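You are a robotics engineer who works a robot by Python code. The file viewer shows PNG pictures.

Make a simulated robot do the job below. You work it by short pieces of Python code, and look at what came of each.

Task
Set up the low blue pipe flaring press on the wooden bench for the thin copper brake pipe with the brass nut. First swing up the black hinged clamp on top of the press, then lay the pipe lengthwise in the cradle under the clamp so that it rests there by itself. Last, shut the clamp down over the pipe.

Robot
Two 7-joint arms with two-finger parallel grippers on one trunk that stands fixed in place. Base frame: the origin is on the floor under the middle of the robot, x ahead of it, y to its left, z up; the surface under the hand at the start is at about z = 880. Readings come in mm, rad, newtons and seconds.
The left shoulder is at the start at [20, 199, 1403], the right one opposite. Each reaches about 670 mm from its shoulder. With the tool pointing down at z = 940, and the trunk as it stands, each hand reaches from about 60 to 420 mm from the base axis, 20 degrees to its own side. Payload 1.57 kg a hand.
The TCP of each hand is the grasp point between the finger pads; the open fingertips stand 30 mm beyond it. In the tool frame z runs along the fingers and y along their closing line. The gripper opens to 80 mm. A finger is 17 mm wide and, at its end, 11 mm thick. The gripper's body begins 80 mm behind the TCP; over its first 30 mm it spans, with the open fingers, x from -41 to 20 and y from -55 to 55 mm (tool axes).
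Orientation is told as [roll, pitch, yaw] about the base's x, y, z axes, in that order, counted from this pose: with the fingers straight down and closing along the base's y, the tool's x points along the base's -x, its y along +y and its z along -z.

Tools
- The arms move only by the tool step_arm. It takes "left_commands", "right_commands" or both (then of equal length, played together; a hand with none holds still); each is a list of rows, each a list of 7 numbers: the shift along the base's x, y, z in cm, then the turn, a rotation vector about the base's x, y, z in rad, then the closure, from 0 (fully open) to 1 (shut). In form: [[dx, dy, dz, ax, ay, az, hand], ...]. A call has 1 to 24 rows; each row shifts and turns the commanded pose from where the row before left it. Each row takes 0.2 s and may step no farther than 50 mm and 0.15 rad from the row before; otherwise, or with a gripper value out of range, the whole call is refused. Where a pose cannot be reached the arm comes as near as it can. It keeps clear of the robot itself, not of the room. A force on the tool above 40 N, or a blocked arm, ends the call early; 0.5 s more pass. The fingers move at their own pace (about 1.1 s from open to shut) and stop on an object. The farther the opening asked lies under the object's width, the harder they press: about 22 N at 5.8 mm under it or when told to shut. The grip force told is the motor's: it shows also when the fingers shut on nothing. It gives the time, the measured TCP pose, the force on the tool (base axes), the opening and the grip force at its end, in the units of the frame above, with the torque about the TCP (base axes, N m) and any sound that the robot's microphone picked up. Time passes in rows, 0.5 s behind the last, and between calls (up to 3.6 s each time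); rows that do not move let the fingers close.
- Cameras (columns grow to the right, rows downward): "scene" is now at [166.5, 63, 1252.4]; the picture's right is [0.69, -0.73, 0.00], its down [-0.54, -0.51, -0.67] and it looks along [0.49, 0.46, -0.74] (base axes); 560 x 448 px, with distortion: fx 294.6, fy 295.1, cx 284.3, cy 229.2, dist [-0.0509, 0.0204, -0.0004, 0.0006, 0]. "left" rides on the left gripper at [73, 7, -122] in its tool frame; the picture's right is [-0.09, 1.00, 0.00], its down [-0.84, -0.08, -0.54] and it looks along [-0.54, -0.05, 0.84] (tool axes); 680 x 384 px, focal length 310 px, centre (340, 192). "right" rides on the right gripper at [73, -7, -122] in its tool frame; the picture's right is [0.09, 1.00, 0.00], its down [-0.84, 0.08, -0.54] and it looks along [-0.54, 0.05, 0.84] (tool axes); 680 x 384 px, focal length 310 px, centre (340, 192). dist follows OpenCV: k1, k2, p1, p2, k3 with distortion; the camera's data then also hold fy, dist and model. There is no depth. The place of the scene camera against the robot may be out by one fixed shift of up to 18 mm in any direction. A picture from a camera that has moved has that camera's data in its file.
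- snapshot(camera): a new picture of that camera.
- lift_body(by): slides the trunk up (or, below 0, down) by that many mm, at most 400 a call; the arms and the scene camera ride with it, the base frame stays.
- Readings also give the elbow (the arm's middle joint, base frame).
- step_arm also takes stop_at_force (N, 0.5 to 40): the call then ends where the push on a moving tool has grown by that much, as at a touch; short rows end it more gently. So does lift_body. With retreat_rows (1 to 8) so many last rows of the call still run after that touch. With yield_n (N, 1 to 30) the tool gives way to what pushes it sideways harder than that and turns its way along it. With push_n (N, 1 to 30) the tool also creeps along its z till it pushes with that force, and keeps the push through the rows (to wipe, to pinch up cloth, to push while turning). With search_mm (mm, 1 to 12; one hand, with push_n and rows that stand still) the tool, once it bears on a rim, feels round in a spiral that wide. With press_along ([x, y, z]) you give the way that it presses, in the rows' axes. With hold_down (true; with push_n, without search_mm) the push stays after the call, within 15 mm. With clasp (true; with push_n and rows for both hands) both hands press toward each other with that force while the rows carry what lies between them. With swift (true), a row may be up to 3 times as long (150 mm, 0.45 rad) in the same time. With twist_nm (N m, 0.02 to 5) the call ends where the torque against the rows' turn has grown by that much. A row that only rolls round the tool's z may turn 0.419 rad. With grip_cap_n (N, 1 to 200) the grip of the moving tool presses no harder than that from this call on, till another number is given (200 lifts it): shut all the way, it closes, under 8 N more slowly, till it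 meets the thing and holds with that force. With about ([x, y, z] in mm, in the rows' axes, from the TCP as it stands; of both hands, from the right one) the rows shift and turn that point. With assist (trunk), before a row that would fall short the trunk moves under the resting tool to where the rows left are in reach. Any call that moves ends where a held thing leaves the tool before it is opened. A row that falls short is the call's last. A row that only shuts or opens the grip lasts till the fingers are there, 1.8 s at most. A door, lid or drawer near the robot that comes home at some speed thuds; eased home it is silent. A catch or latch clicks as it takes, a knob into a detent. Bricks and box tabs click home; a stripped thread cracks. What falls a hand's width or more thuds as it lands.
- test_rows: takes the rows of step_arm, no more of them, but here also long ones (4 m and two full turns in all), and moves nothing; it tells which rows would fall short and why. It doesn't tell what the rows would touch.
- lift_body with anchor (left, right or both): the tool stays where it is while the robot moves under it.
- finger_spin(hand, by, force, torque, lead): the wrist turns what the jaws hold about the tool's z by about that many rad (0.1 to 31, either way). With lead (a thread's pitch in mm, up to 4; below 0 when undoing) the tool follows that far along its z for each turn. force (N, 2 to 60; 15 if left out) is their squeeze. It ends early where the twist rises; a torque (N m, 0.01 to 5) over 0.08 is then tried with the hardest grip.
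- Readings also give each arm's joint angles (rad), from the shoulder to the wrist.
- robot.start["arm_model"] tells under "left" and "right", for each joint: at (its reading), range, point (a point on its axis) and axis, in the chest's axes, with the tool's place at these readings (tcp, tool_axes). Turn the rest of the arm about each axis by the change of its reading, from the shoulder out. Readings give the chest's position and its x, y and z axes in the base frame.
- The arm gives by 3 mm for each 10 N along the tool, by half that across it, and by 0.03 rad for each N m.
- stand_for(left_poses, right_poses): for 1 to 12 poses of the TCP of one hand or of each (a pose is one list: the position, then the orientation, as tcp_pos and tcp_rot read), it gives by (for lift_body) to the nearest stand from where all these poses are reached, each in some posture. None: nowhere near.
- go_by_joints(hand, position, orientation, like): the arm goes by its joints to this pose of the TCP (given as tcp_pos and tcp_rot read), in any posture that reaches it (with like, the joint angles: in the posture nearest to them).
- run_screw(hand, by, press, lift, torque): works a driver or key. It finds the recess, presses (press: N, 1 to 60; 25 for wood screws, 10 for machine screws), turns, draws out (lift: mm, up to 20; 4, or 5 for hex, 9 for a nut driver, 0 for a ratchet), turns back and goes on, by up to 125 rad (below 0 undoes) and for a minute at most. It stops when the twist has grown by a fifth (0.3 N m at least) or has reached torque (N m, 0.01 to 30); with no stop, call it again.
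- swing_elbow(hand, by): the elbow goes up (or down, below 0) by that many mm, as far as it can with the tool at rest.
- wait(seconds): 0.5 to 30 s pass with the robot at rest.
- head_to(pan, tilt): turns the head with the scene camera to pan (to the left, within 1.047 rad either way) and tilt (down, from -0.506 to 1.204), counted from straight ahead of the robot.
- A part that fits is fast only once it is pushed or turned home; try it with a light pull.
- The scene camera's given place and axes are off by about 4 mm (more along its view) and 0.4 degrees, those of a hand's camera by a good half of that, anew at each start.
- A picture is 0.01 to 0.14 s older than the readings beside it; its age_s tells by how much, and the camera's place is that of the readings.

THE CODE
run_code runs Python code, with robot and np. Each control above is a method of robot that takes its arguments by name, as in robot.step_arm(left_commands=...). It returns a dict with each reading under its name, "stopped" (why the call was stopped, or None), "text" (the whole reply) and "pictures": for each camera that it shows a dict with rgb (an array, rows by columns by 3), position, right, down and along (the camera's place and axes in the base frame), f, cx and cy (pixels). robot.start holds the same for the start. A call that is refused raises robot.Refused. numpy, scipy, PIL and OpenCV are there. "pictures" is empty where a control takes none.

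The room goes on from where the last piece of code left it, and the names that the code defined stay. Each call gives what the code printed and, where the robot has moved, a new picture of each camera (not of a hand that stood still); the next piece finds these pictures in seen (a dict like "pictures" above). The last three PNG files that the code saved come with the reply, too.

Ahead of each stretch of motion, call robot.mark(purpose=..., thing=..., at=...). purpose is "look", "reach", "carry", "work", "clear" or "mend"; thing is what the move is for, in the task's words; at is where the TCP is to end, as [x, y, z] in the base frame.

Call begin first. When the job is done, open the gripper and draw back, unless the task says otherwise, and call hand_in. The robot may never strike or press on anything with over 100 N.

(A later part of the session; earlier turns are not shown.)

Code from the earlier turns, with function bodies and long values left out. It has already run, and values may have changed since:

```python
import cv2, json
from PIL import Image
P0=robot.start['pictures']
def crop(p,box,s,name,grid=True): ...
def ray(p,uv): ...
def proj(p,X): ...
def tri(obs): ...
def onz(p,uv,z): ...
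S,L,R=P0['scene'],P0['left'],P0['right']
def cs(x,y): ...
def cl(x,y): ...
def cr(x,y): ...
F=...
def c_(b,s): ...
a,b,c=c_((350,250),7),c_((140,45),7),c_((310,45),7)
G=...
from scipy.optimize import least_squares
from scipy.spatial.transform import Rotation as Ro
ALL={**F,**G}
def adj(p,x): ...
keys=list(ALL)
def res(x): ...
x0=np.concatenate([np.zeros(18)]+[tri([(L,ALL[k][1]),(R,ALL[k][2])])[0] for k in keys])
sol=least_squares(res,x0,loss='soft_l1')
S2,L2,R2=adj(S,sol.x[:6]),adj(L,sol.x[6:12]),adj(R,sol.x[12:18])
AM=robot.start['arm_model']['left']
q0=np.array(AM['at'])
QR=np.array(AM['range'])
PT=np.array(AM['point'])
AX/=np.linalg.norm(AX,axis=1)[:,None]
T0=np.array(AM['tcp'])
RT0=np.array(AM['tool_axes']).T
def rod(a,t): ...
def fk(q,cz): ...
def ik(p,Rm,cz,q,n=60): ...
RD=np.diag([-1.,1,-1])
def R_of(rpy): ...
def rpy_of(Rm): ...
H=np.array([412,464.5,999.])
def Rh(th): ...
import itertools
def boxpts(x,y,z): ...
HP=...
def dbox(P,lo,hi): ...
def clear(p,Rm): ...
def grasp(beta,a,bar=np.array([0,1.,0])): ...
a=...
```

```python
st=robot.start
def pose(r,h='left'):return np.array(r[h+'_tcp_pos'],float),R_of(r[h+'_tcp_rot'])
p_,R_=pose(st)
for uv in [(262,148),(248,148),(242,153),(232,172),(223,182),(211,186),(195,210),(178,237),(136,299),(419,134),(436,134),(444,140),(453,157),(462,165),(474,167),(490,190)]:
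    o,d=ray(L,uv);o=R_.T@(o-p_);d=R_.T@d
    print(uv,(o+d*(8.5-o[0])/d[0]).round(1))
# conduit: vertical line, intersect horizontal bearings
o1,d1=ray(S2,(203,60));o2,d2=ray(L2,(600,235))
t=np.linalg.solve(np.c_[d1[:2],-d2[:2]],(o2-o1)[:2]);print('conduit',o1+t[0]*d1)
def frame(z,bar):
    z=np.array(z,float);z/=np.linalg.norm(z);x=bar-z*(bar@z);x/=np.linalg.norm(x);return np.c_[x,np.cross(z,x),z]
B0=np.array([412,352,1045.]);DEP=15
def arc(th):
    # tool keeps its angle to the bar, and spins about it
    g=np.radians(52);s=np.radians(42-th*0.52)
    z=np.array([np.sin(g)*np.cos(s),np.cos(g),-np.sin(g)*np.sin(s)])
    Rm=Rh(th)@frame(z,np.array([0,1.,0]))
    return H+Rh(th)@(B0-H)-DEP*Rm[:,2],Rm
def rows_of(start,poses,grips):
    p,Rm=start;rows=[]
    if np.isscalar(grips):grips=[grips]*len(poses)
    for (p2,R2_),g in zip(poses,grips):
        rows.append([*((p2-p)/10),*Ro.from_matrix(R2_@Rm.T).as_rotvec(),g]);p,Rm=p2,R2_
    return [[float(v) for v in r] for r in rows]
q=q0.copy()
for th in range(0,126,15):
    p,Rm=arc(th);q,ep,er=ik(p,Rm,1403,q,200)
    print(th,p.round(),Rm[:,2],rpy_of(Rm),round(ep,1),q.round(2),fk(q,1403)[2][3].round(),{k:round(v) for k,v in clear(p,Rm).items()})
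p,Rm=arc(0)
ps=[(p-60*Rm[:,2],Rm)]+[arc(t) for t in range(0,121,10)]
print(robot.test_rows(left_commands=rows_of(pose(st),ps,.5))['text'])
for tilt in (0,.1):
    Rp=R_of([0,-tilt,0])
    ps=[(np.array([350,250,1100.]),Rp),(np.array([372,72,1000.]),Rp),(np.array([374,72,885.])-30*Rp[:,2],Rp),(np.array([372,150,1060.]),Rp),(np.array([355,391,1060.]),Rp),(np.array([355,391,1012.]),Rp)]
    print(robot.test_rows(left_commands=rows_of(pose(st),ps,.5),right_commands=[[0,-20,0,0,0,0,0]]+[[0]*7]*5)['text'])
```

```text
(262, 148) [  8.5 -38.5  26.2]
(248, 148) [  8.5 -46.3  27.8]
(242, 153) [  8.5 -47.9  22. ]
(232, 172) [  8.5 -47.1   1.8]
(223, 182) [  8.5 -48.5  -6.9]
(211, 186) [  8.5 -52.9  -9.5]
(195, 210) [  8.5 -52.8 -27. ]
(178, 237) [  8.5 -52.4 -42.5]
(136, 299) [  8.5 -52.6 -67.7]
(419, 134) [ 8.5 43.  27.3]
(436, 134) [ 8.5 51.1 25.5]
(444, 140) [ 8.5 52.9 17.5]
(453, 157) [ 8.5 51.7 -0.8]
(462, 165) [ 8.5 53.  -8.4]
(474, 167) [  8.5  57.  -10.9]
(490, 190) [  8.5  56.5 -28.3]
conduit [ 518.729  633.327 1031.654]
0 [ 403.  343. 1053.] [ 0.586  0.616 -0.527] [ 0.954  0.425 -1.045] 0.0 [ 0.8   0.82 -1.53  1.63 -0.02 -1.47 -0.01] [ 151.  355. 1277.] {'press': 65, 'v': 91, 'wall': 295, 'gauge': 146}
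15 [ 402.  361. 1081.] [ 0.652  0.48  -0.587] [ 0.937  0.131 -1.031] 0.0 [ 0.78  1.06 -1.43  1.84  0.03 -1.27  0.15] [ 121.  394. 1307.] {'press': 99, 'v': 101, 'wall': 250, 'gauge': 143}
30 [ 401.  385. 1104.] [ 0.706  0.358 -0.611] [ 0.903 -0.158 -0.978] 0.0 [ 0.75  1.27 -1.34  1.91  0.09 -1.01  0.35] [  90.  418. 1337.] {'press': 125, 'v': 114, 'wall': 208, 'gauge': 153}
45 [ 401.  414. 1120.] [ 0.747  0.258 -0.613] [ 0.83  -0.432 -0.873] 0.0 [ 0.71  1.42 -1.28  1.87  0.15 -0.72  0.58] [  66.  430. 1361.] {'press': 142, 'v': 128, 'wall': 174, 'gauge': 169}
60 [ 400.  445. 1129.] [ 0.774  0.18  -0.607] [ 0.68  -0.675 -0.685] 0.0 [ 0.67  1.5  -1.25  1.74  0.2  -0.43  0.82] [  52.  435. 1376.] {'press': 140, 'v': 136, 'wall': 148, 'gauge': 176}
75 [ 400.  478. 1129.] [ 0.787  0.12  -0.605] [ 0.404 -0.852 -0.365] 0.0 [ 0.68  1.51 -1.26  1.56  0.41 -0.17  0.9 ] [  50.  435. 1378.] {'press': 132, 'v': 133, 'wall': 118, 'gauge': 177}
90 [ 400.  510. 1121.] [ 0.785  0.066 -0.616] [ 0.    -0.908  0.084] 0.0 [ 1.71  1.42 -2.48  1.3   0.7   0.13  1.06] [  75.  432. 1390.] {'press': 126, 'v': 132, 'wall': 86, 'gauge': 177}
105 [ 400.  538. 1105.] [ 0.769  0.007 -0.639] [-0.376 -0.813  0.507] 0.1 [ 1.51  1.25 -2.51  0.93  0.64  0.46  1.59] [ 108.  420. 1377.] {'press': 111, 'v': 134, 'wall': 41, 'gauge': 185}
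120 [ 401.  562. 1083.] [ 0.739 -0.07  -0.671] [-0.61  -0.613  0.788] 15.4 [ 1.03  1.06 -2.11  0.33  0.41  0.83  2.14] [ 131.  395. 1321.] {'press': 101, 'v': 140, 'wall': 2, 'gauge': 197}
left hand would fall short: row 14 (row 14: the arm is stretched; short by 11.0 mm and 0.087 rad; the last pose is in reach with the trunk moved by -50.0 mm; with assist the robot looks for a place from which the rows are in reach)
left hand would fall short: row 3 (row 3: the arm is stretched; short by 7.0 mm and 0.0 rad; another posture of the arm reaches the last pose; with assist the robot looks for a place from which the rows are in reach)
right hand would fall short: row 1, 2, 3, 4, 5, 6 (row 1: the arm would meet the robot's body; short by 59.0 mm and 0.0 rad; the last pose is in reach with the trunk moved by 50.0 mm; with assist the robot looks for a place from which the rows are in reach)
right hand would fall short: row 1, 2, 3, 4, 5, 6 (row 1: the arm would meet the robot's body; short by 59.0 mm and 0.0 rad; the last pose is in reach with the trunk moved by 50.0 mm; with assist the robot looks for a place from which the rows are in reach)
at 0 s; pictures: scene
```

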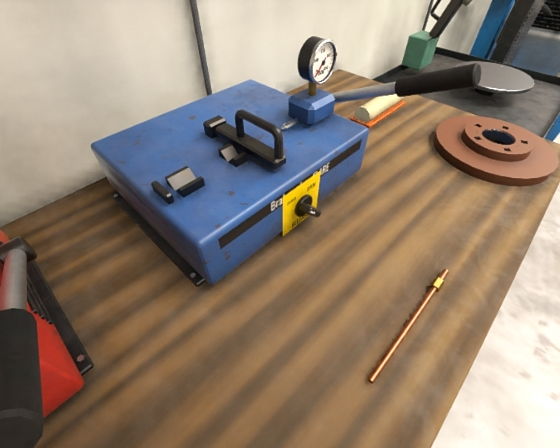

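```python
def arc(th):
    s=th/105
    z=np.array([.54+.09*s,.60-.50*np.sin(min(s,1.15)*np.pi/2/1.15),0]);z[2]=-np.sqrt(1-z@z)
    Rm=frame(z,Rh(th)@np.array([0,1.,0]))
    return H+Rh(th)@(B0-H)-DEP*Rm[:,2],Rm
q=q0.copy()
for th in range(0,121,10):
    p,Rm=arc(th);q,ep,er=ik(p,Rm,1353,q,200)
    print(th,p.round(),Rm[:,2],Rh(th).T@Rm[:,2],round(ep,1),q.round(2),fk(q,1353)[2][3].round(),{k:round(v) for k,v in clear(p,Rm).items()})
for d in ([5,-15,0],[8,-15,0],[6,-18,0],[0,-15,-4],[4,-18,-4],[10,-20,0]):
    print(d,robot.test_rows(right_commands=[[d[0]/6,d[1]/6,d[2]/6,0,0,0,0]]*6)['text'])
print(robot.stand_for(left_poses=[[374,72,912,0,0,0],[355,391,1012,0,0,0]]+[[*arc(t)[0],*rpy_of(arc(t)[1])] for t in (0,50,100,110)])['text'])
```

```text
0 [ 404.  343. 1054.] [ 0.54  0.6  -0.59] [ 0.54  0.6  -0.59] 0.0 [ 0.92  0.93 -1.47  1.83  0.17 -1.57 -0.2 ] [ 153.  373. 1256.] {'press': 72, 'v': 97, 'wall': 292, 'gauge': 139}
10 [ 404.  354. 1073.] [ 0.549  0.535 -0.642] [ 0.549  0.639 -0.54 ] 0.0 [ 0.94  1.04 -1.4   1.91  0.27 -1.49 -0.16] [ 138.  392. 1272.] {'press': 95, 'v': 109, 'wall': 267, 'gauge': 135}
20 [ 404.  367. 1091.] [ 0.557  0.471 -0.684] [ 0.557  0.677 -0.481] 0.0 [ 0.95  1.16 -1.32  1.96  0.38 -1.39 -0.12] [ 121.  407. 1288.] {'press': 119, 'v': 120, 'wall': 241, 'gauge': 131}
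30 [ 404.  384. 1106.] [ 0.566  0.41  -0.716] [ 0.566  0.713 -0.415] 0.0 [ 0.95  1.26 -1.26  1.97  0.51 -1.27 -0.06] [ 104.  418. 1303.] {'press': 142, 'v': 131, 'wall': 216, 'gauge': 135}
40 [ 403.  403. 1118.] [ 0.574  0.351 -0.739] [ 0.574  0.744 -0.341] 0.0 [ 0.95  1.35 -1.2   1.94  0.63 -1.15 -0.01] [  88.  426. 1317.] {'press': 156, 'v': 142, 'wall': 193, 'gauge': 146}
50 [ 403.  423. 1126.] [ 0.583  0.297 -0.756] [ 0.583  0.77  -0.258] 0.0 [ 0.95  1.42 -1.17  1.88  0.77 -1.02  0.05] [  74.  431. 1327.] {'press': 167, 'v': 153, 'wall': 172, 'gauge': 156}
60 [ 403.  444. 1131.] [ 0.591  0.248 -0.767] [ 0.591  0.789 -0.169] 0.0 [ 0.94  1.47 -1.14  1.79  0.91 -0.91  0.1 ] [  65.  434. 1334.] {'press': 175, 'v': 161, 'wall': 157, 'gauge': 161}
70 [ 403.  466. 1132.] [ 0.6    0.205 -0.773] [ 0.6    0.797 -0.072] 0.0 [ 0.93  1.5  -1.13  1.68  1.07 -0.81  0.15] [  59.  435. 1338.] {'press': 173, 'v': 165, 'wall': 139, 'gauge': 159}
80 [ 403.  488. 1129.] [ 0.609  0.169 -0.775] [0.609 0.793 0.031] 0.0 [ 0.92  1.5  -1.13  1.55  1.24 -0.73  0.19] [  58.  435. 1338.] {'press': 166, 'v': 160, 'wall': 119, 'gauge': 157}
90 [ 403.  508. 1123.] [ 0.617  0.139 -0.774] [0.617 0.774 0.139] 0.0 [ 0.91  1.49 -1.13  1.41  1.42 -0.67  0.21] [  61.  434. 1335.] {'press': 160, 'v': 154, 'wall': 91, 'gauge': 158}
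100 [ 403.  528. 1113.] [ 0.626  0.118 -0.771] [0.626 0.739 0.25 ] 0.0 [ 0.89  1.45 -1.13  1.26  1.59 -0.63  0.22] [  67.  433. 1329.] {'press': 147, 'v': 149, 'wall': 63, 'gauge': 164}
110 [ 402.  545. 1100.] [ 0.634  0.105 -0.766] [0.634 0.684 0.361] 0.0 [ 0.86  1.4  -1.12  1.1   1.76 -0.62  0.21] [  76.  430. 1320.] {'press': 134, 'v': 144, 'wall': 42, 'gauge': 170}
120 [ 402.  559. 1085.] [ 0.643  0.1   -0.759] [0.643 0.608 0.466] 0.0 [ 0.83  1.33 -1.09  0.93  1.91 -0.61  0.19] [  87.  425. 1308.] {'press': 120, 'v': 137, 'wall': 28, 'gauge': 173}
[5, -15, 0] every row is in reach
[8, -15, 0] every row is in reach
[6, -18, 0] every row is in reach
[0, -15, -4] every row is in reach
[4, -18, -4] every row is in reach
[10, -20, 0] every row is in reach
by: -100.0
at 0 s; pictures: scene
```

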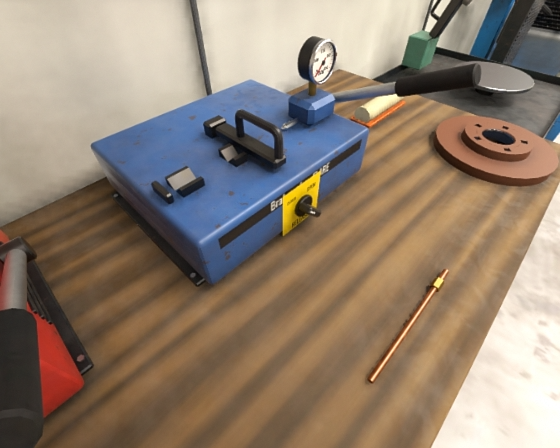

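```python
B0=np.array([412,360,1045.])
def ease(s):return s*s*(3-2*s)
def line(a,b,n,e=ease):
    rv=Ro.from_matrix(b[1]@a[1].T).as_rotvec()
    return [(a[0]+(b[0]-a[0])*e(i/n),Ro.from_rotvec(rv*e(i/n)).as_matrix()@a[1]) for i in range(1,n+1)]
def show(r):
    print({k:r[k] for k in('stopped','time','left_tcp_pos','left_tcp_rot','left_wrist_force','left_ft_torque','left_grip_width','left_gripper_force','left_joint angles','chest position')})
pg,Rg=arc(0);pre=(pg-55*Rg[:,2],Rg)
robot.mark(purpose='reach',thing='black hinged clamp',at=pg.tolist())
r=robot.lift_body(by=-70);print(r['text'])
n=14
lr=rows_of(pose(r),line(pose(r),pre,n),list(np.linspace(.05,.6,n)))
rr=rows_of(pose(r,'right'),line(pose(r,'right'),(np.array([340,-130,1196.]),R_of([.35,0,0])),n),0.)
t=robot.test_rows(left_commands=lr,right_commands=rr)['text'];print(t)
if r['stopped'] is None and 'short' not in t:
    r=robot.step_arm(left_commands=lr,right_commands=rr);print(r['text']);print(pre[0],rpy_of(Rg))
```

```text
time: 1.4
left_tcp_pos: [311.5, 328.8, 1178.3]
left_tcp_rot: [0.0, -0.001, -0.001]
left_wrist_force: [0.4, -0.4, 0.6]
left_ft_torque: [0.01, -0.04, -0.02]
left_grip_width: 80.0
left_gripper_force: 0.1
left_joint angles: [1.059, 1.161, -0.686, 1.824, 1.471, -2.011, 0.553]
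left_elbow: [125.6, 414.1, 1296.2]
right_tcp_pos: [290.9, 45.3, 1195.1]
right_tcp_rot: [-0.001, 0.0, 0.0]
right_wrist_force: [-0.3, -0.6, -0.2]
right_ft_torque: [0.01, 0.04, -0.01]
right_grip_width: 80.1
right_gripper_force: 0.1
right_joint angles: [1.618, -0.023, -1.319, 1.503, -1.539, 1.822, -1.606]
right_elbow: [259.8, -166.6, 1353.6]
trunk travel left (down, up): [-708.0, 532.0]
chest position: [1.3, -0.4, 1333.9]
chest axes: [[1.0, 0.0, 0.0], [0.0, 1.0, 0.0], [0.0, 0.0, 1.0]]
head pan, tilt: [0.757, 0.838]
every row is in reach
Traceback (most recent call last):
  File "code7", line 17, in <module>
    r=robot.step_arm(left_commands=lr,right_commands=rr);print(r['text']);print(pre[0],rpy_of(Rg))
Refused: row 6 steps farther than a row can; nothing moved
at 1 s; pictures: scene, right, left
```

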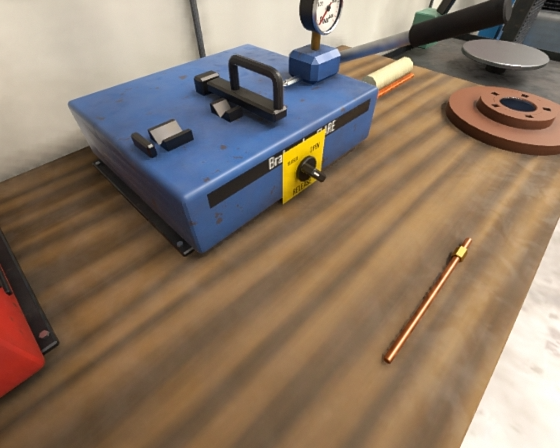

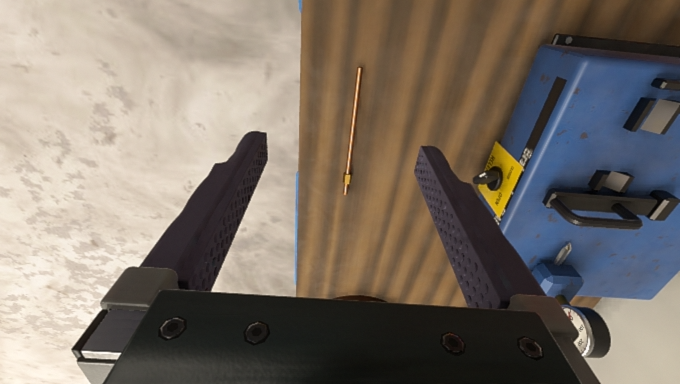

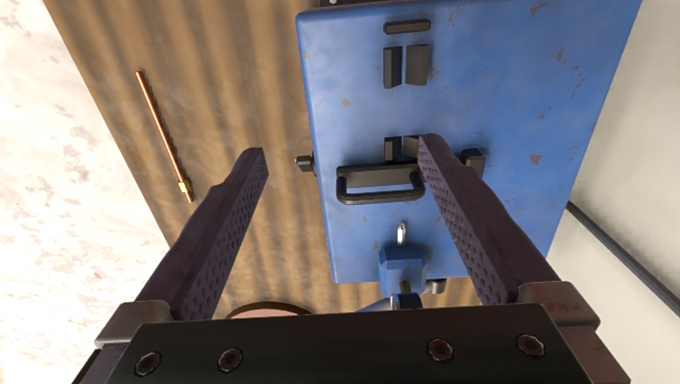

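```python
P1=dict(seen)
n=17
lr=rows_of(pose(r),line(pose(r),pre,n),[.6]*n)
rr=rows_of(pose(r,'right'),line(pose(r,'right'),(np.array([340,-130,1196.]),R_of([.35,0,0])),n),0.)
print(np.linalg.norm(np.array(lr)[:,3:6],axis=1).max())
r=robot.step_arm(left_commands=lr,right_commands=rr);print(r['text']);print(pre[0],rpy_of(Rg))
```

```text
0.13857695011631976
time: 5.3
left_tcp_pos: [373.5, 317.3, 1085.8]
left_tcp_rot: [0.849, 0.456, -1.096]
left_wrist_force: [-0.7, 0.1, 0.0]
left_ft_torque: [-0.03, -0.02, 0.04]
left_grip_width: 31.8
left_gripper_force: 0.1
left_joint angles: [1.208, 0.97, -1.7, 2.121, 0.344, -1.792, -0.08]
left_elbow: [166.3, 381.4, 1273.2]
right_tcp_pos: [341.6, -130.2, 1196.3]
right_tcp_rot: [0.348, 0.001, 0.001]
right_wrist_force: [-0.1, -0.3, 0.2]
right_ft_torque: [0.02, 0.0, 0.03]
right_grip_width: 80.1
right_gripper_force: 0.1
right_joint angles: [1.44, 0.817, -1.141, 1.798, -1.386, 1.627, -2.143]
right_elbow: [200.9, -358.8, 1321.7]
left joints allow a turn about the tool's z of: [2.618, -4.538]
right joints allow a turn about the tool's z of: [3.142, -0.873]
trunk travel left (down, up): [-708.0, 532.0]
chest position: [1.3, -0.4, 1333.8]
chest axes: [[1.0, 0.0, 0.0], [0.0, 1.0, 0.0], [0.0, 0.0, 1.0]]
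head pan, tilt: [0.757, 0.838]
[ 374.2    318.    1086.318] [ 0.852  0.459 -1.102]
at 5 s; pictures: scene, right, left
```

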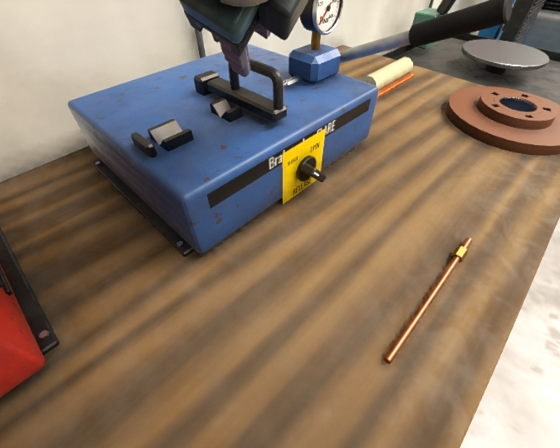

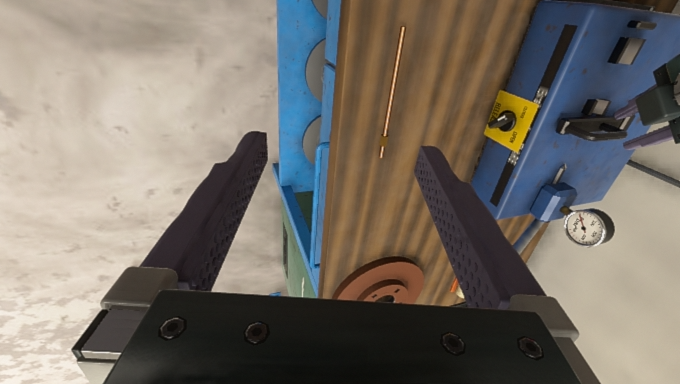

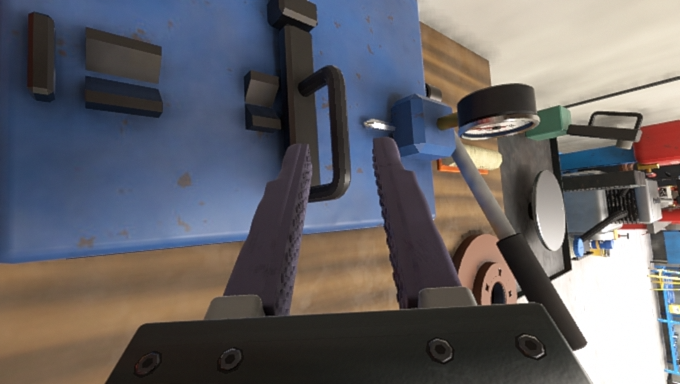

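```python
P2=dict(seen)
def over(p,box,s,name,segs):
    crop(p,box,s,name);a=np.array(Image.open(name))
    for sg in segs:
        pts=np.array([(proj(p,X)-box[:2]+.5)*s for X in sg]).round().astype(np.int32)
        if len(pts)==1:cv2.circle(a,tuple(int(v) for v in pts[0]),3,(255,0,0),-1)
        else:cv2.polylines(a,[pts],False,(0,255,0),1)
    Image.fromarray(a).save(name)
PTS={k:sol.x[18+3*i:21+3*i] for i,k in enumerate(keys)}
segs=[[v] for v in PTS.values()]+[[(412,321,1005),(412,321,1045),(412,400.5,1045),(412,400.5,1005)],[H-[20,0,0],H+[20,0,0]]]
over(P2['left'],(220,0,410,215),5,'a.png',segs)
over(P2['left'],(10,0,210,200),5,'b.png',segs)
S1=adj(P1['scene'],sol.x[:6])
over(S1,(180,40,310,135),9,'c.png',segs)
```

```text
at 5 s; pictures: a.png, b.png, c.png
```

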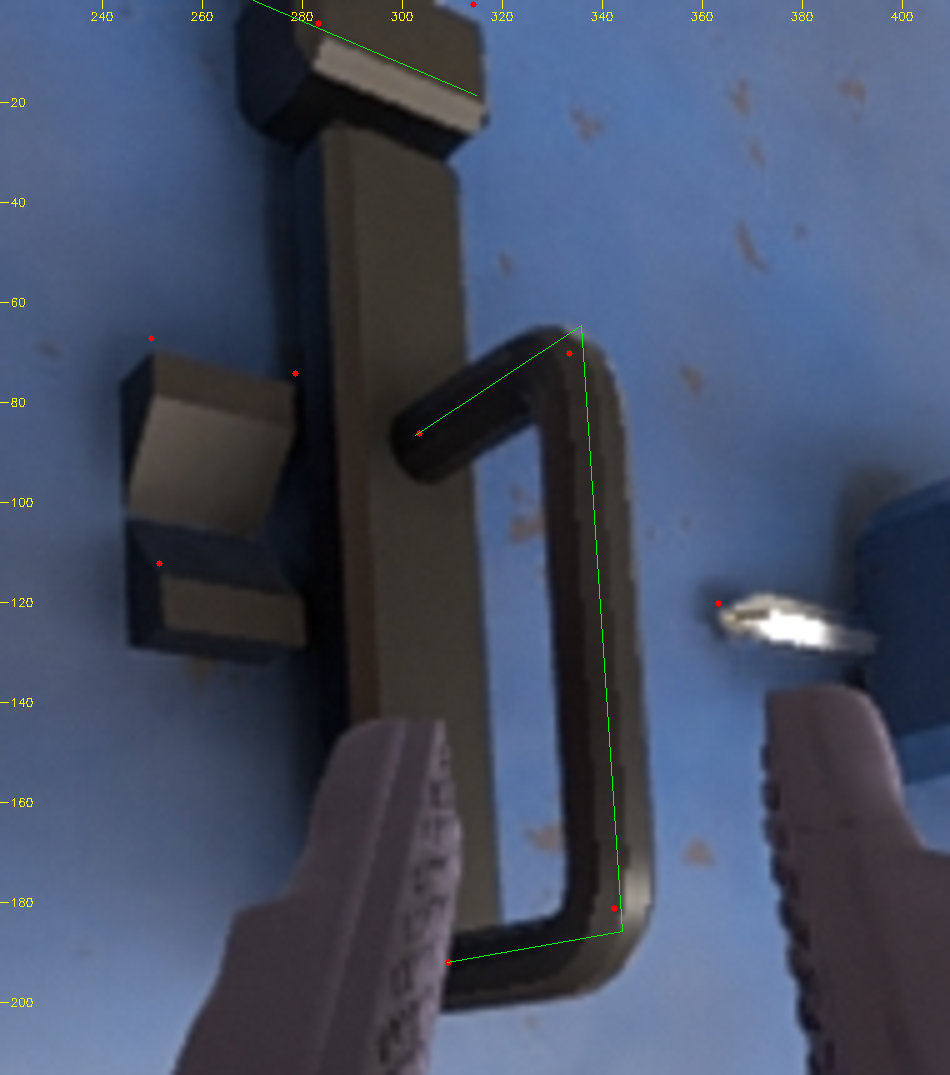

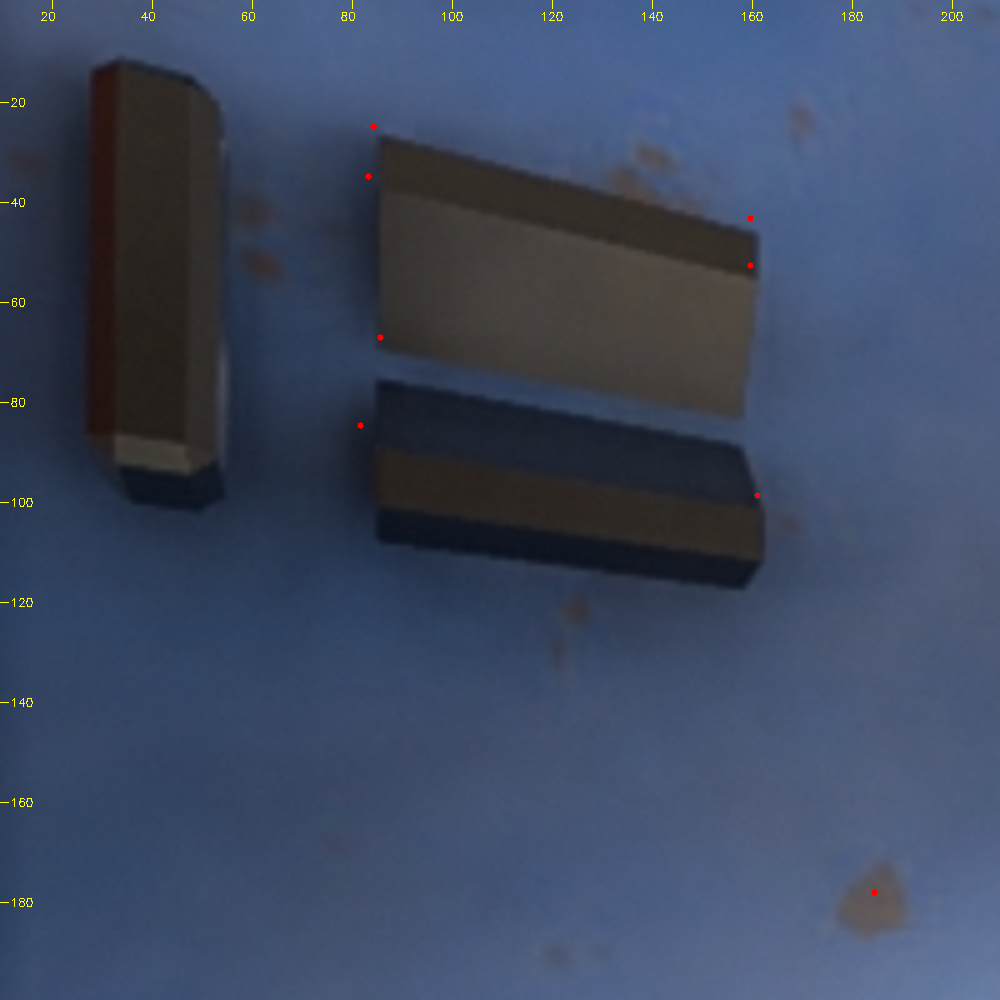

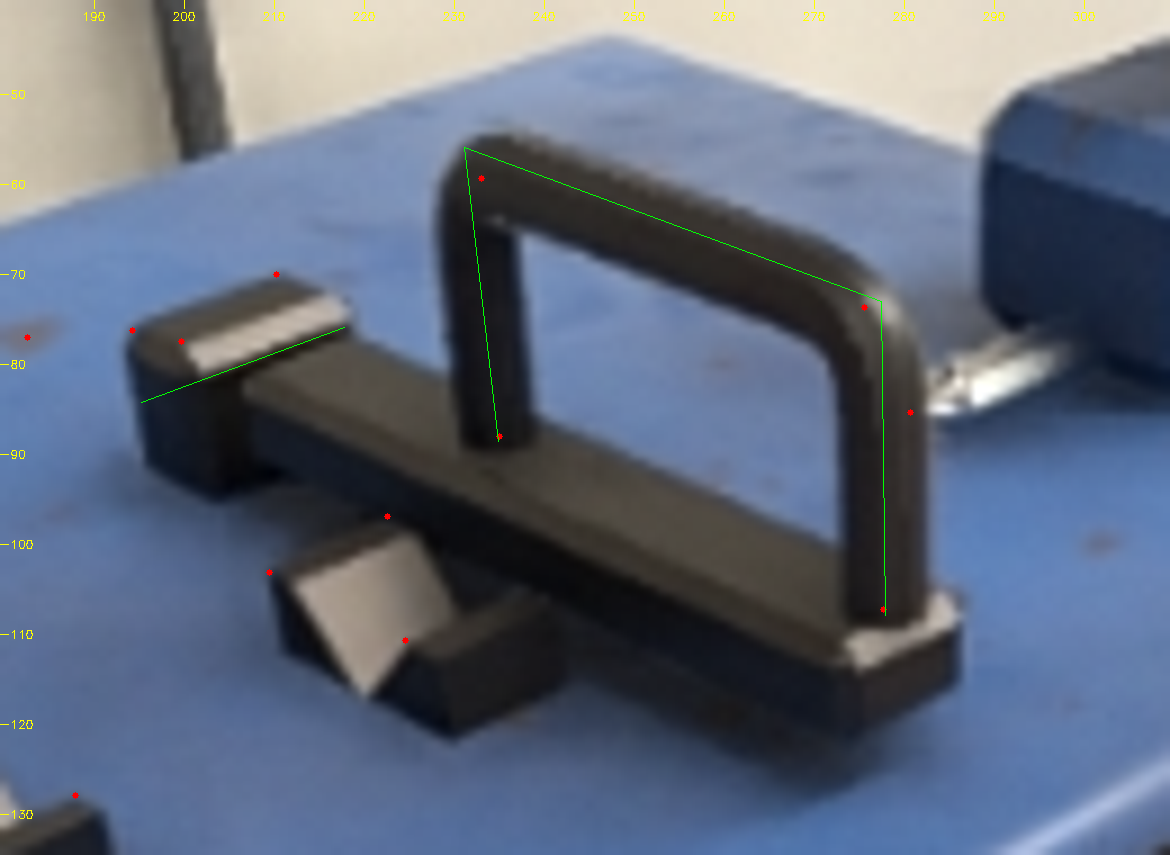

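```python
a,b,c=c_((220,0),5),c_((10,0),5),c_((180,40),9)
VIEWS={'S0':('S',S),'L0':('L',L),'R0':('R',R),'S1':('S',P1['scene']),'L1':('L',P1['left']),'R1':('R',P1['right']),'L2':('L',P2['left']),'R2':('R',P2['right'])}
OBS={k:{'S0':v[0],'L0':v[1],'R0':v[2]} for k,v in ALL.items()}
for k,uv in {'rust1':b(873,902),'V1 far top outer x-':b(380,134),'V1 far top in x-':b(379,190),'V1 far top outer x+':b(758,232),'V1 far top in x+':b(758,279),'V1 far bottom x-':b(380,349),'V1 near top in x-':b(376,447),'V1 near top in x+':b(763,507),
 'V2 far top outer x-':a(155,352),'V2 far top outer x+':a(295,384),'V2 near top in x-':a(163,574),'ramtip':a(719,613),'post far base':a(420,448),'hinge top near x-':a(328,38)}.items():OBS[k]['L2']=uv
for k,uv in {'V2 far top outer x-':c(272,571),'V2 far top outer x+':c(392,522),'V2 near top in x-':c(408,643),'post far base':c(497,435),'post near base':c(885,612),'hinge top near x-':c(187,345)}.items():OBS[k]['S1']=uv
del OBS['V1 near top in x-']['S0']
OBS['V1 near bottom x-']={'L0':cl(510,187),'L2':b(377,379)}
OBS['V1 near bottom x+']={'L0':cl(509,347),'L2':b(742,446)}
OBS['V1 far bottom x+']={'L0':cl(526,346),'L2':b(742,417),'R0':cr(652,357)}
OBS['V2 bottom x-']={'L0':cl(517,577),'L2':a(127,514)}
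OBS['stop top near x+']={'L0':cl(443,130),'L2':b(187,445),'R0':cr(747,137)}
OBS['stop top far x+']={'L0':cl(614,116),'L2':b(190,88),'R0':cr(905,153)}
OBS['hinge top near x+']={'L2':a(487,102),'S1':c(335,295),'R0':cr(745,841)}
def adj2(kind,p,x):
    x=x[{'S':0,'L':6,'R':12}[kind]:][:6]
    if kind=='S':return adj(p,x)
    C=np.c_[p['right'],p['down'],p['along']];return adj(p,np.r_[C@x[:3],C@x[3:]])
def BA():
    global CAL,PTS
    ks=list(OBS);vs=list(VIEWS);nv=len(vs)
    def res(x):
        cams={v:adj(adj2(*VIEWS[v],x),x[18+6*i:24+6*i]) for i,v in enumerate(vs)}
        r=[x[:3]/11,x[3:6]/.007,x[6:9]/2.3,x[9:12]/.004,x[12:15]/2.3,x[15:18]/.004,x[18:18+6*nv]/np.tile([.5]*3+[.001]*3,nv)]
        X=x[18+6*nv:].reshape(-1,3)
        for i,k in enumerate(ks):
            for v,uv in OBS[k].items():r.append((proj(cams[v],X[i])-uv)/.5)
        return np.concatenate(r)
    x0=np.concatenate([np.zeros(18+6*nv)]+[tri([(VIEWS[v][1],uv) for v,uv in OBS[k].items()])[0] for k in ks])
    s=least_squares(res,x0,loss='soft_l1',x_scale='jac');CAL=s.x[:18];PTS=dict(zip(ks,s.x[18+6*nv:].reshape(-1,3)))
    print(CAL.reshape(3,6),s.cost)
    for k in ks:print(k,PTS[k].round(1))
BA()
def cam(kind,p):return adj2(kind,p,CAL)
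# top bar centre line: planes from two views
def plane(p,u1,u2):
    o,d1=ray(p,u1);_,d2=ray(p,u2);n=np.cross(d1,d2);n/=np.linalg.norm(n);return n,n@o
pl=[plane(cam('L',P2['left']),a(585,450),a(609,850)),plane(cam('S',P1['scene']),c(560,195),c(780,272)),plane(cam('L',L),cl(320,834),cl(540,822))]
A=np.array([n for n,d in pl]);bb=np.array([d for n,d in pl])
print('bar x,z at y=360',np.linalg.lstsq(A[:,[0,2]],bb-A[:,1]*360,rcond=None)[:2])
def onx(p,uv,x):
    o,d=ray(p,uv);return o+d*(x-o[0])/d[0]
Sc=cam('S',P1['scene'])
print('plate side',[onx(Sc,c(*u),401).round(1) for u in[(500,518),(500,570),(700,605),(700,660)]])
print('block side',[onx(Sc,c(*u),396.5).round(1) for u in[(128,345),(143,463),(213,497),(200,375)]])
```

```text
[[  2.222  17.187 -11.773  -0.01    0.006  -0.001]
 [ -1.488  -0.273   0.816   0.001   0.002  -0.003]
 [ -1.892  -0.315  -1.356  -0.001  -0.      0.003]] 28.142542452831147
rust1 [333.6 331.5 980.7]
rust2 [418.5 543.6 978.3]
ramtip [489.9 389.6 986.5]
V1 far top outer x- [285.5 409.5 992.7]
V1 far top outer x+ [319.9 409.4 993.3]
V1 far top in x- [285.3 403.2 993.5]
V1 far top in x+ [319.7 403.2 994.2]
V1 far bottom x- [285.6 391.4 980.9]
V1 near top in x- [285.  375.7 993.9]
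V1 near top in x+ [319.9 376.1 993. ]
V2 far top outer x- [375.6 409.3 992.8]
V2 far top outer x+ [397.9 409.9 992.8]
V2 near top in x- [375.  376.8 993.4]
hinge top far x- [ 398.4  472.1 1003.9]
hinge top far x+ [ 427.3  473.1 1004.3]
hinge top near x- [ 397.7  456.6 1006.5]
post far base [ 412.2  399.3 1003.8]
post near base [ 412.1  319.8 1003.7]
handle near corner [ 412.8  323.  1041.4]
handle far corner [ 413.2  397.5 1039.2]
tail [300.1  70.  884.6]
tip [498.8  70.3 889. ]
nut [468.4  69.6 889.6]
V1 near bottom x- [285.2 387.6 981.7]
V1 near bottom x+ [319.8 387.5 981.7]
V1 far bottom x+ [319.9 391.5 981.3]
V2 bottom x- [375.8 389.8 980.5]
stop top near x+ [271.3 371.1 998.8]
stop top far x+ [271.4 407.3 996.4]
hinge top near x+ [ 427.6  458.5 1005. ]
bar x,z at y=360 (array([ 413.72 , 1040.977]), array([0.793]))
plate side [array([401. , 386.5, 999.4]), array([401. , 388. , 991.2]), array([ 401. ,  344.1, 1000.4]), array([401. , 344.9, 992.3])]
block side [array([ 396.5,  471.7, 1002.6]), array([396.5, 474.7, 983.1]), array([396.5, 455.3, 983.2]), array([ 396.5,  452.2, 1003.2])]
at 5 s; pictures: none, as the robot has not moved
```

```python
B0=np.array([413,359,1041.5]);H=np.array([413,464,997.])
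pg,Rg=arc(0)
robot.mark(purpose='reach',thing='black hinged clamp',at=pg.tolist())
lr=rows_of(pre,line(pre,(pg,Rg),6),.6)+[[0,0,0,0,0,0,1.]]
r=robot.step_arm(left_commands=lr,grip_cap_n=12);show(r);print(pg,rpy_of(Rg))
```

```text
{'stopped': None, 'time': 8.4, 'left_tcp_pos': [404.6, 350.3, 1050.2], 'left_tcp_rot': [0.853, 0.457, -1.099], 'left_wrist_force': [1.2, 0.3, 0.7], 'left_ft_torque': [0.06, -0.03, -0.05], 'left_grip_width': 12.0, 'left_gripper_force': 11.4, 'left_joint angles': [1.155, 0.965, -1.719, 1.873, 0.284, -1.552, -0.112], 'chest position': [1.3, -0.4, 1333.8]}
[ 404.9    350.    1050.354] [ 0.852  0.459 -1.102]
at 8 s; pictures: scene, left
```

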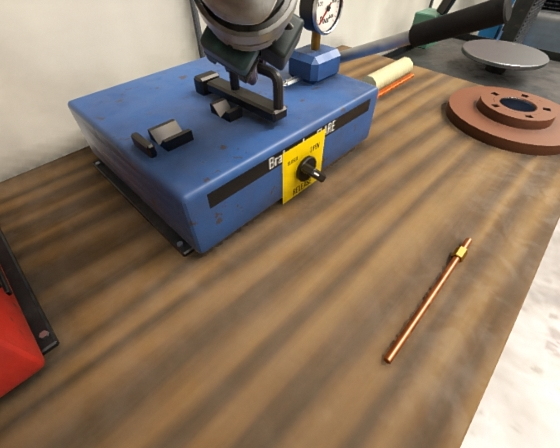

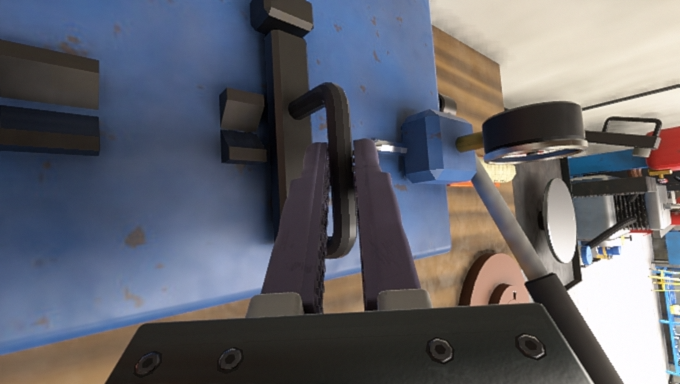

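```python
P3=dict(seen)
robot.mark(purpose='work',thing='black hinged clamp',at=arc(100)[0].tolist())
ths=[1.5,4,8,13,18,23,28,33,38,43,48,52,55]
lr=rows_of(arc(0),[arc(t) for t in ths],1.)
r=robot.step_arm(left_commands=lr);show(r);print(arc(55)[0],rpy_of(arc(55)[1]));print(r['text'][:200])
crop(robot.snapshot(camera='right')['pictures']['right'],(520,20,680,220),5,'a.png')
```

```text
{'stopped': None, 'time': 11.4, 'left_tcp_pos': [394.3, 433.3, 1111.3], 'left_tcp_rot': [0.586, -0.344, -0.662], 'left_wrist_force': [-14.1, -5.9, -10.3], 'left_ft_torque': [-0.01, 0.37, -0.15], 'left_grip_width': 12.5, 'left_gripper_force': 10.8, 'left_joint angles': [1.223, 1.471, -1.426, 1.847, 0.899, -0.974, 0.058], 'chest position': [-1.6, -1.8, 1333.4]}
[ 404.193  436.147 1119.971] [ 0.615 -0.367 -0.668]
time: 11.4
left_tcp_pos: [394.3, 433.3, 1111.3]
left_tcp_rot: [0.586, -0.344, -0.662]
left_wrist_force: [-14.1, -5.9, -10.3]
left_ft_torque: [-0.01, 0.37, -0.15]
left_grip_width: 12.5
left_gripper_for
at 11 s; pictures: scene, left, a.png
```

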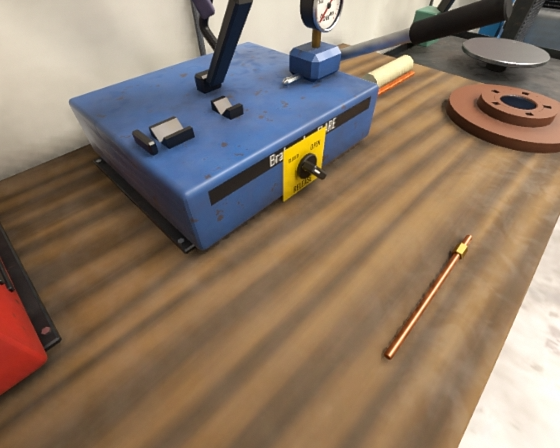

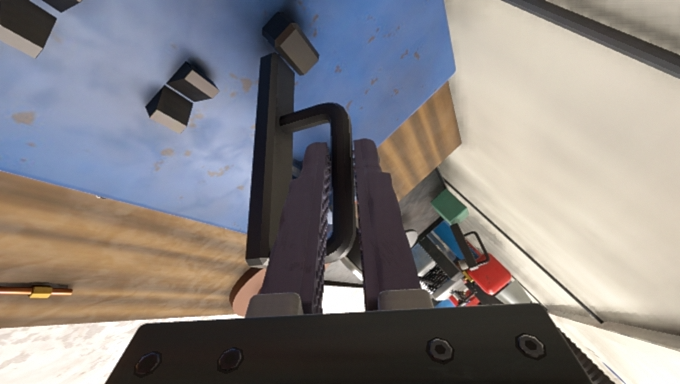

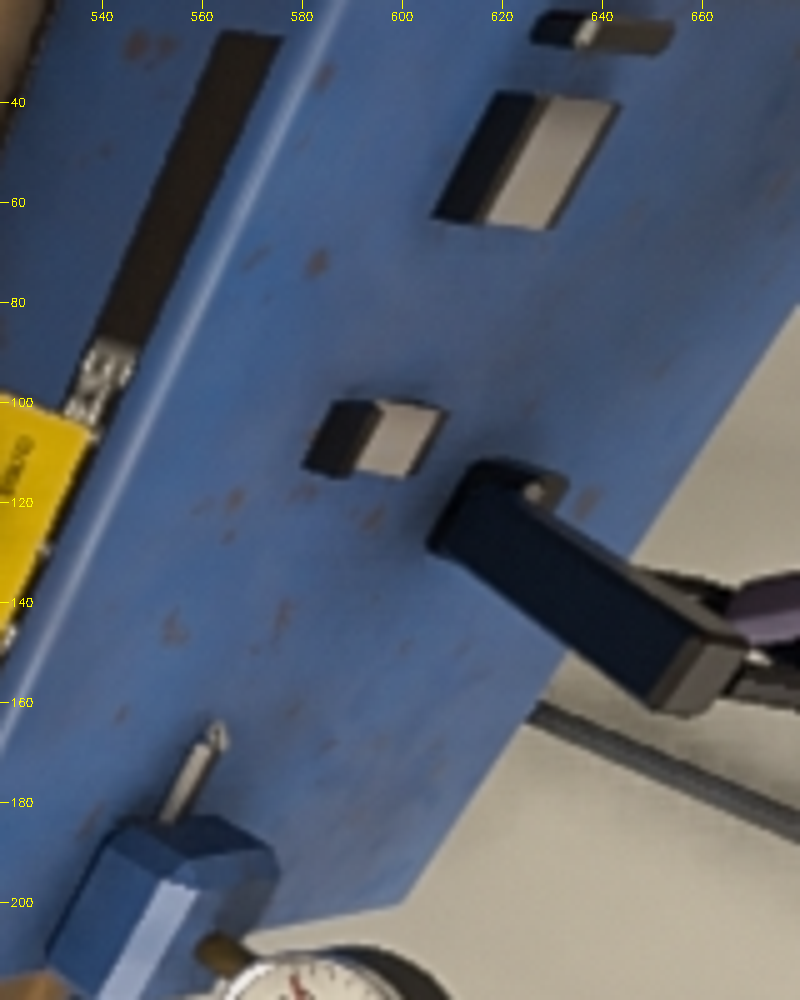

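```python
P4=dict(seen);P4['right']=robot.snapshot(camera='right')['pictures']['right']
def clampsegs(th,Hh):
    sg=[[(413,320,1003),(413,320,1041.5),(413,399.5,1041.5),(413,399.5,1003)],[(401,316,991),(401,316,1003),(401,453,1003),(401,453,991),(401,316,991)]]
    return [[Hh+Rh(th)@(np.array(p)-Hh) for p in s] for s in sg]+[[Hh-[20,0,0],Hh+[20,0,0]]]
over(cam('L',P4['left']),(210,0,410,290),4,'a.png',clampsegs(55,H))
over(cam('S',P4['scene']),(170,0,280,125),8,'b.png',clampsegs(55,H))
over(cam('L',P3['left']),(210,0,410,290),4,'c.png',clampsegs(0,H))
```

```text
at 11 s; pictures: a.png, b.png, c.png
```

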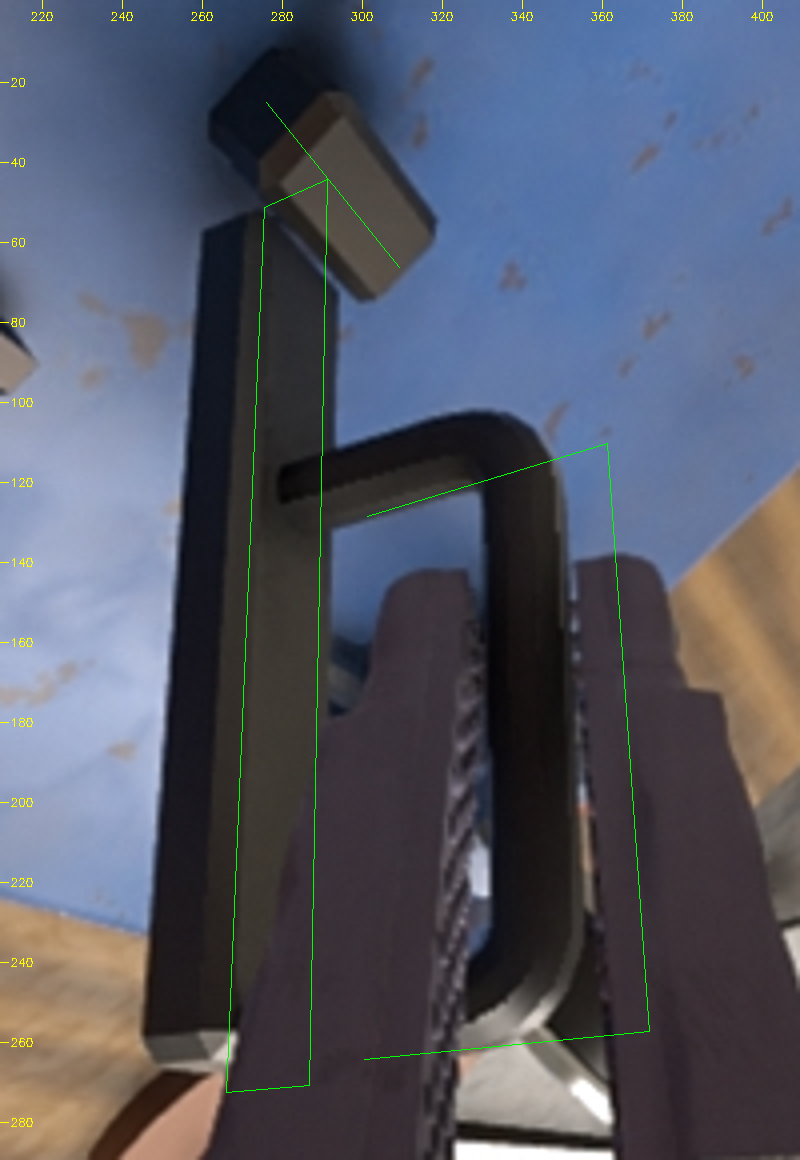

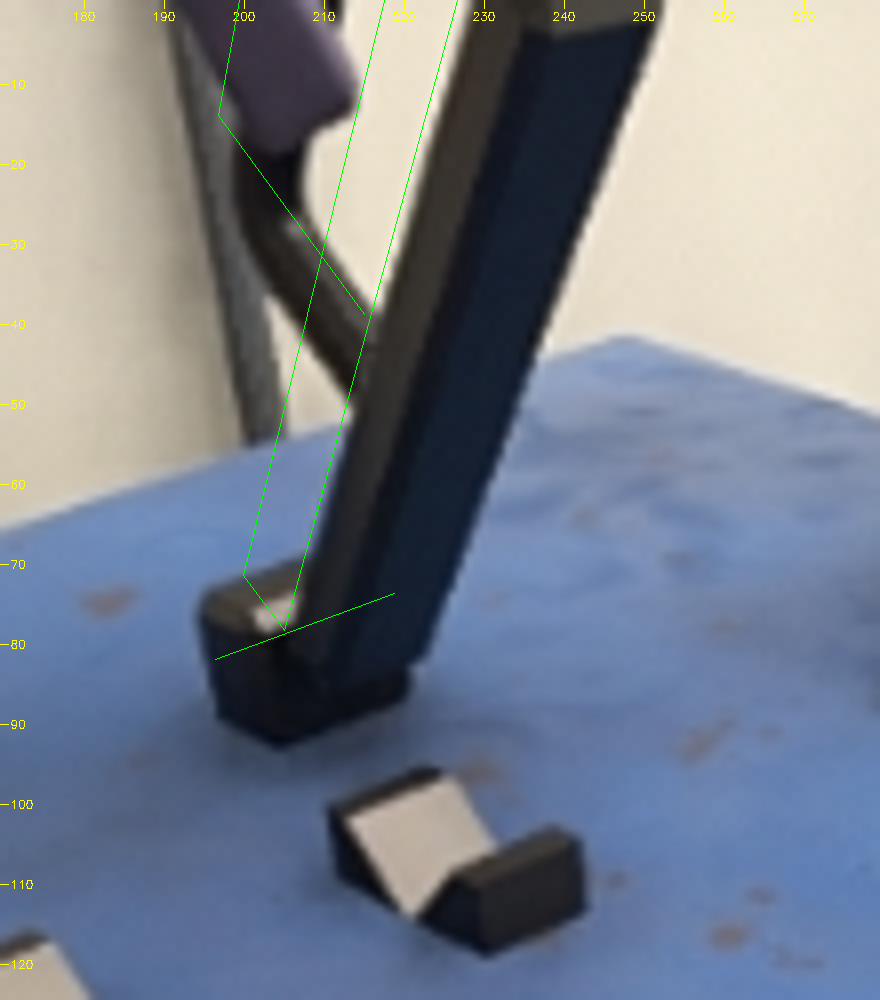

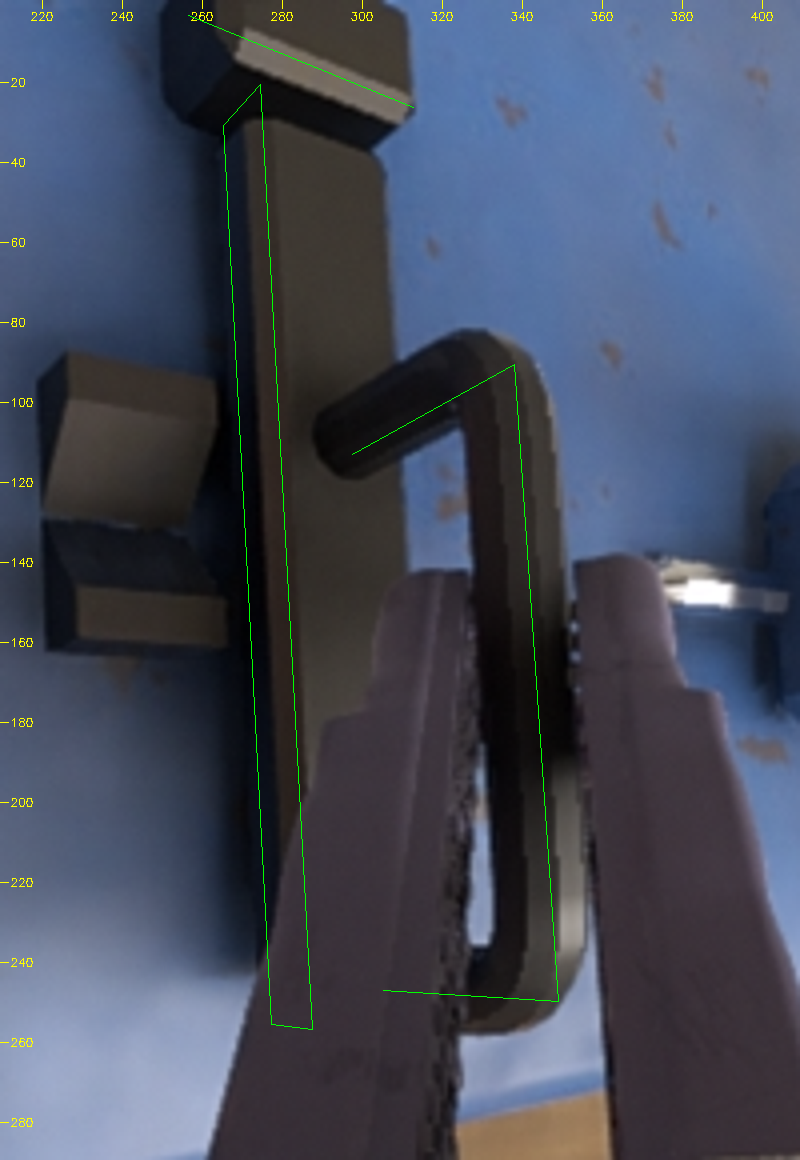

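```python
a=c_((210,0),4);L3=cam('L',P3['left']);L4=cam('L',P4['left'])
print('shut',[onx(L3,a(*u),x).round(1) for u,x in[((245,122),400),((272,119),403),((378,153),423),((345,440),412.7),((262,700),400)]])
print('open',[onx(L4,a(*u),x).round(1) for u,x in[((247,212),400),((204,232),400),((337,293),423),((305,500),412.7),((143,1033),400),((198,1033),400),((522,520),412.7),((537,900),412.7)]])
S4=cam('S',P4['scene']);b=c_((170,0),8)
print('scene',[onx(S4,b(*u),x).round(1) for u,x in[((465,0),401),((305,560),401),((655,25),424),((428,655),424),((330,808),375.6),((278,748),396.5)]])
def fit(x):
    Hh=np.array([413,x[0],x[1]]);th=x[2];rs=[]
    for u3,u4,xx in[((245,122),(247,212),400),((345,440),(305,500),412.7),((378,153),(337,293),423)]:
        X=onx(L3,a(*u3),xx);rs+=list(proj(L4,Hh+Rh(th)@(X-Hh))-a(*u4))
    A_,B_=onx(L3,a(516,450),412.7),onx(L3,a(540,900),412.7)
    pa,pb=[proj(L4,Hh+Rh(th)@(X-Hh)) for X in(A_,B_)];n=np.array([pb[1]-pa[1],pa[0]-pb[0]]);n/=np.linalg.norm(n)
    rs+=[n@(np.array(a(*u))-pa) for u in[(522,520),(537,900)]]
    return rs
f=least_squares(fit,[450,997,55]);print(f.x,f.fun)
p4,R4=pose(r)
Hh=np.array([413,*f.x[:2]]);print('grasp point in clamp frame',Hh+Rh(f.x[2]).T@(p4+DEP*R4[:,2]-Hh))
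```

```text
shut [array([400. , 448.6, 999.7]), array([ 403. ,  448.7, 1002.4]), array([ 423. ,  451. , 1000.4]), array([ 412.7,  401.9, 1001.9]), array([400. , 363. , 995.5])]
open [array([ 400. ,  450.3, 1001.8]), array([400. , 443.2, 997.2]), array([ 423. ,  452.3, 1002.1]), array([ 412.7,  426.3, 1042.2]), array([ 400. ,  368.5, 1100.7]), array([ 400. ,  375.2, 1106.5]), array([ 412.7,  447.9, 1074.7]), array([ 412.7,  416.9, 1118.8])]
scene [array([ 401. ,  381.8, 1101.6]), array([ 401. ,  442.3, 1016.9]), array([ 424. ,  370.7, 1097.1]), array([424. , 443.4, 994. ]), array([375.6, 408.4, 993.4]), array([396.5, 454.8, 982.7])]
[451.944 999.161  54.487] [ 0.394  0.057 -1.863  0.656 -0.865 -0.999 -2.243  0.439]
grasp point in clamp frame [ 402.724  361.707 1045.508]
at 11 s; pictures: none, as the robot has not moved
```

```python
H=np.array([413,451,998.])
def fingers(p,Rm,w):
    out=[]
    for s in(-1,1):
        out.append([p+Rm@np.array([x,s*w/2,z]) for x,z in[(-8.5,-30),(-8.5,30),(8.5,30),(8.5,-30)]])
    return out
sg=clampsegs(54.5,H)+fingers(p4,R4,12.5)+[[v] for v in PTS.values()]
over(S4,(170,0,280,125),8,'b.png',sg)
over(cam('R',P4['right']),(570,80,680,200),8,'c.png',sg)
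over(L4,(130,0,410,290),4,'a.png',sg)
print(R4.T@np.array(r['left_wrist_force']),R4.T@np.array(r['left_ft_torque']))
print(robot.snapshot(camera='left')['text'])
```

```text
[ 10.53  -15.063  -1.394] [0.272 0.204 0.21 ]
taken
at 11 s; pictures: b.png, c.png, a.png
```

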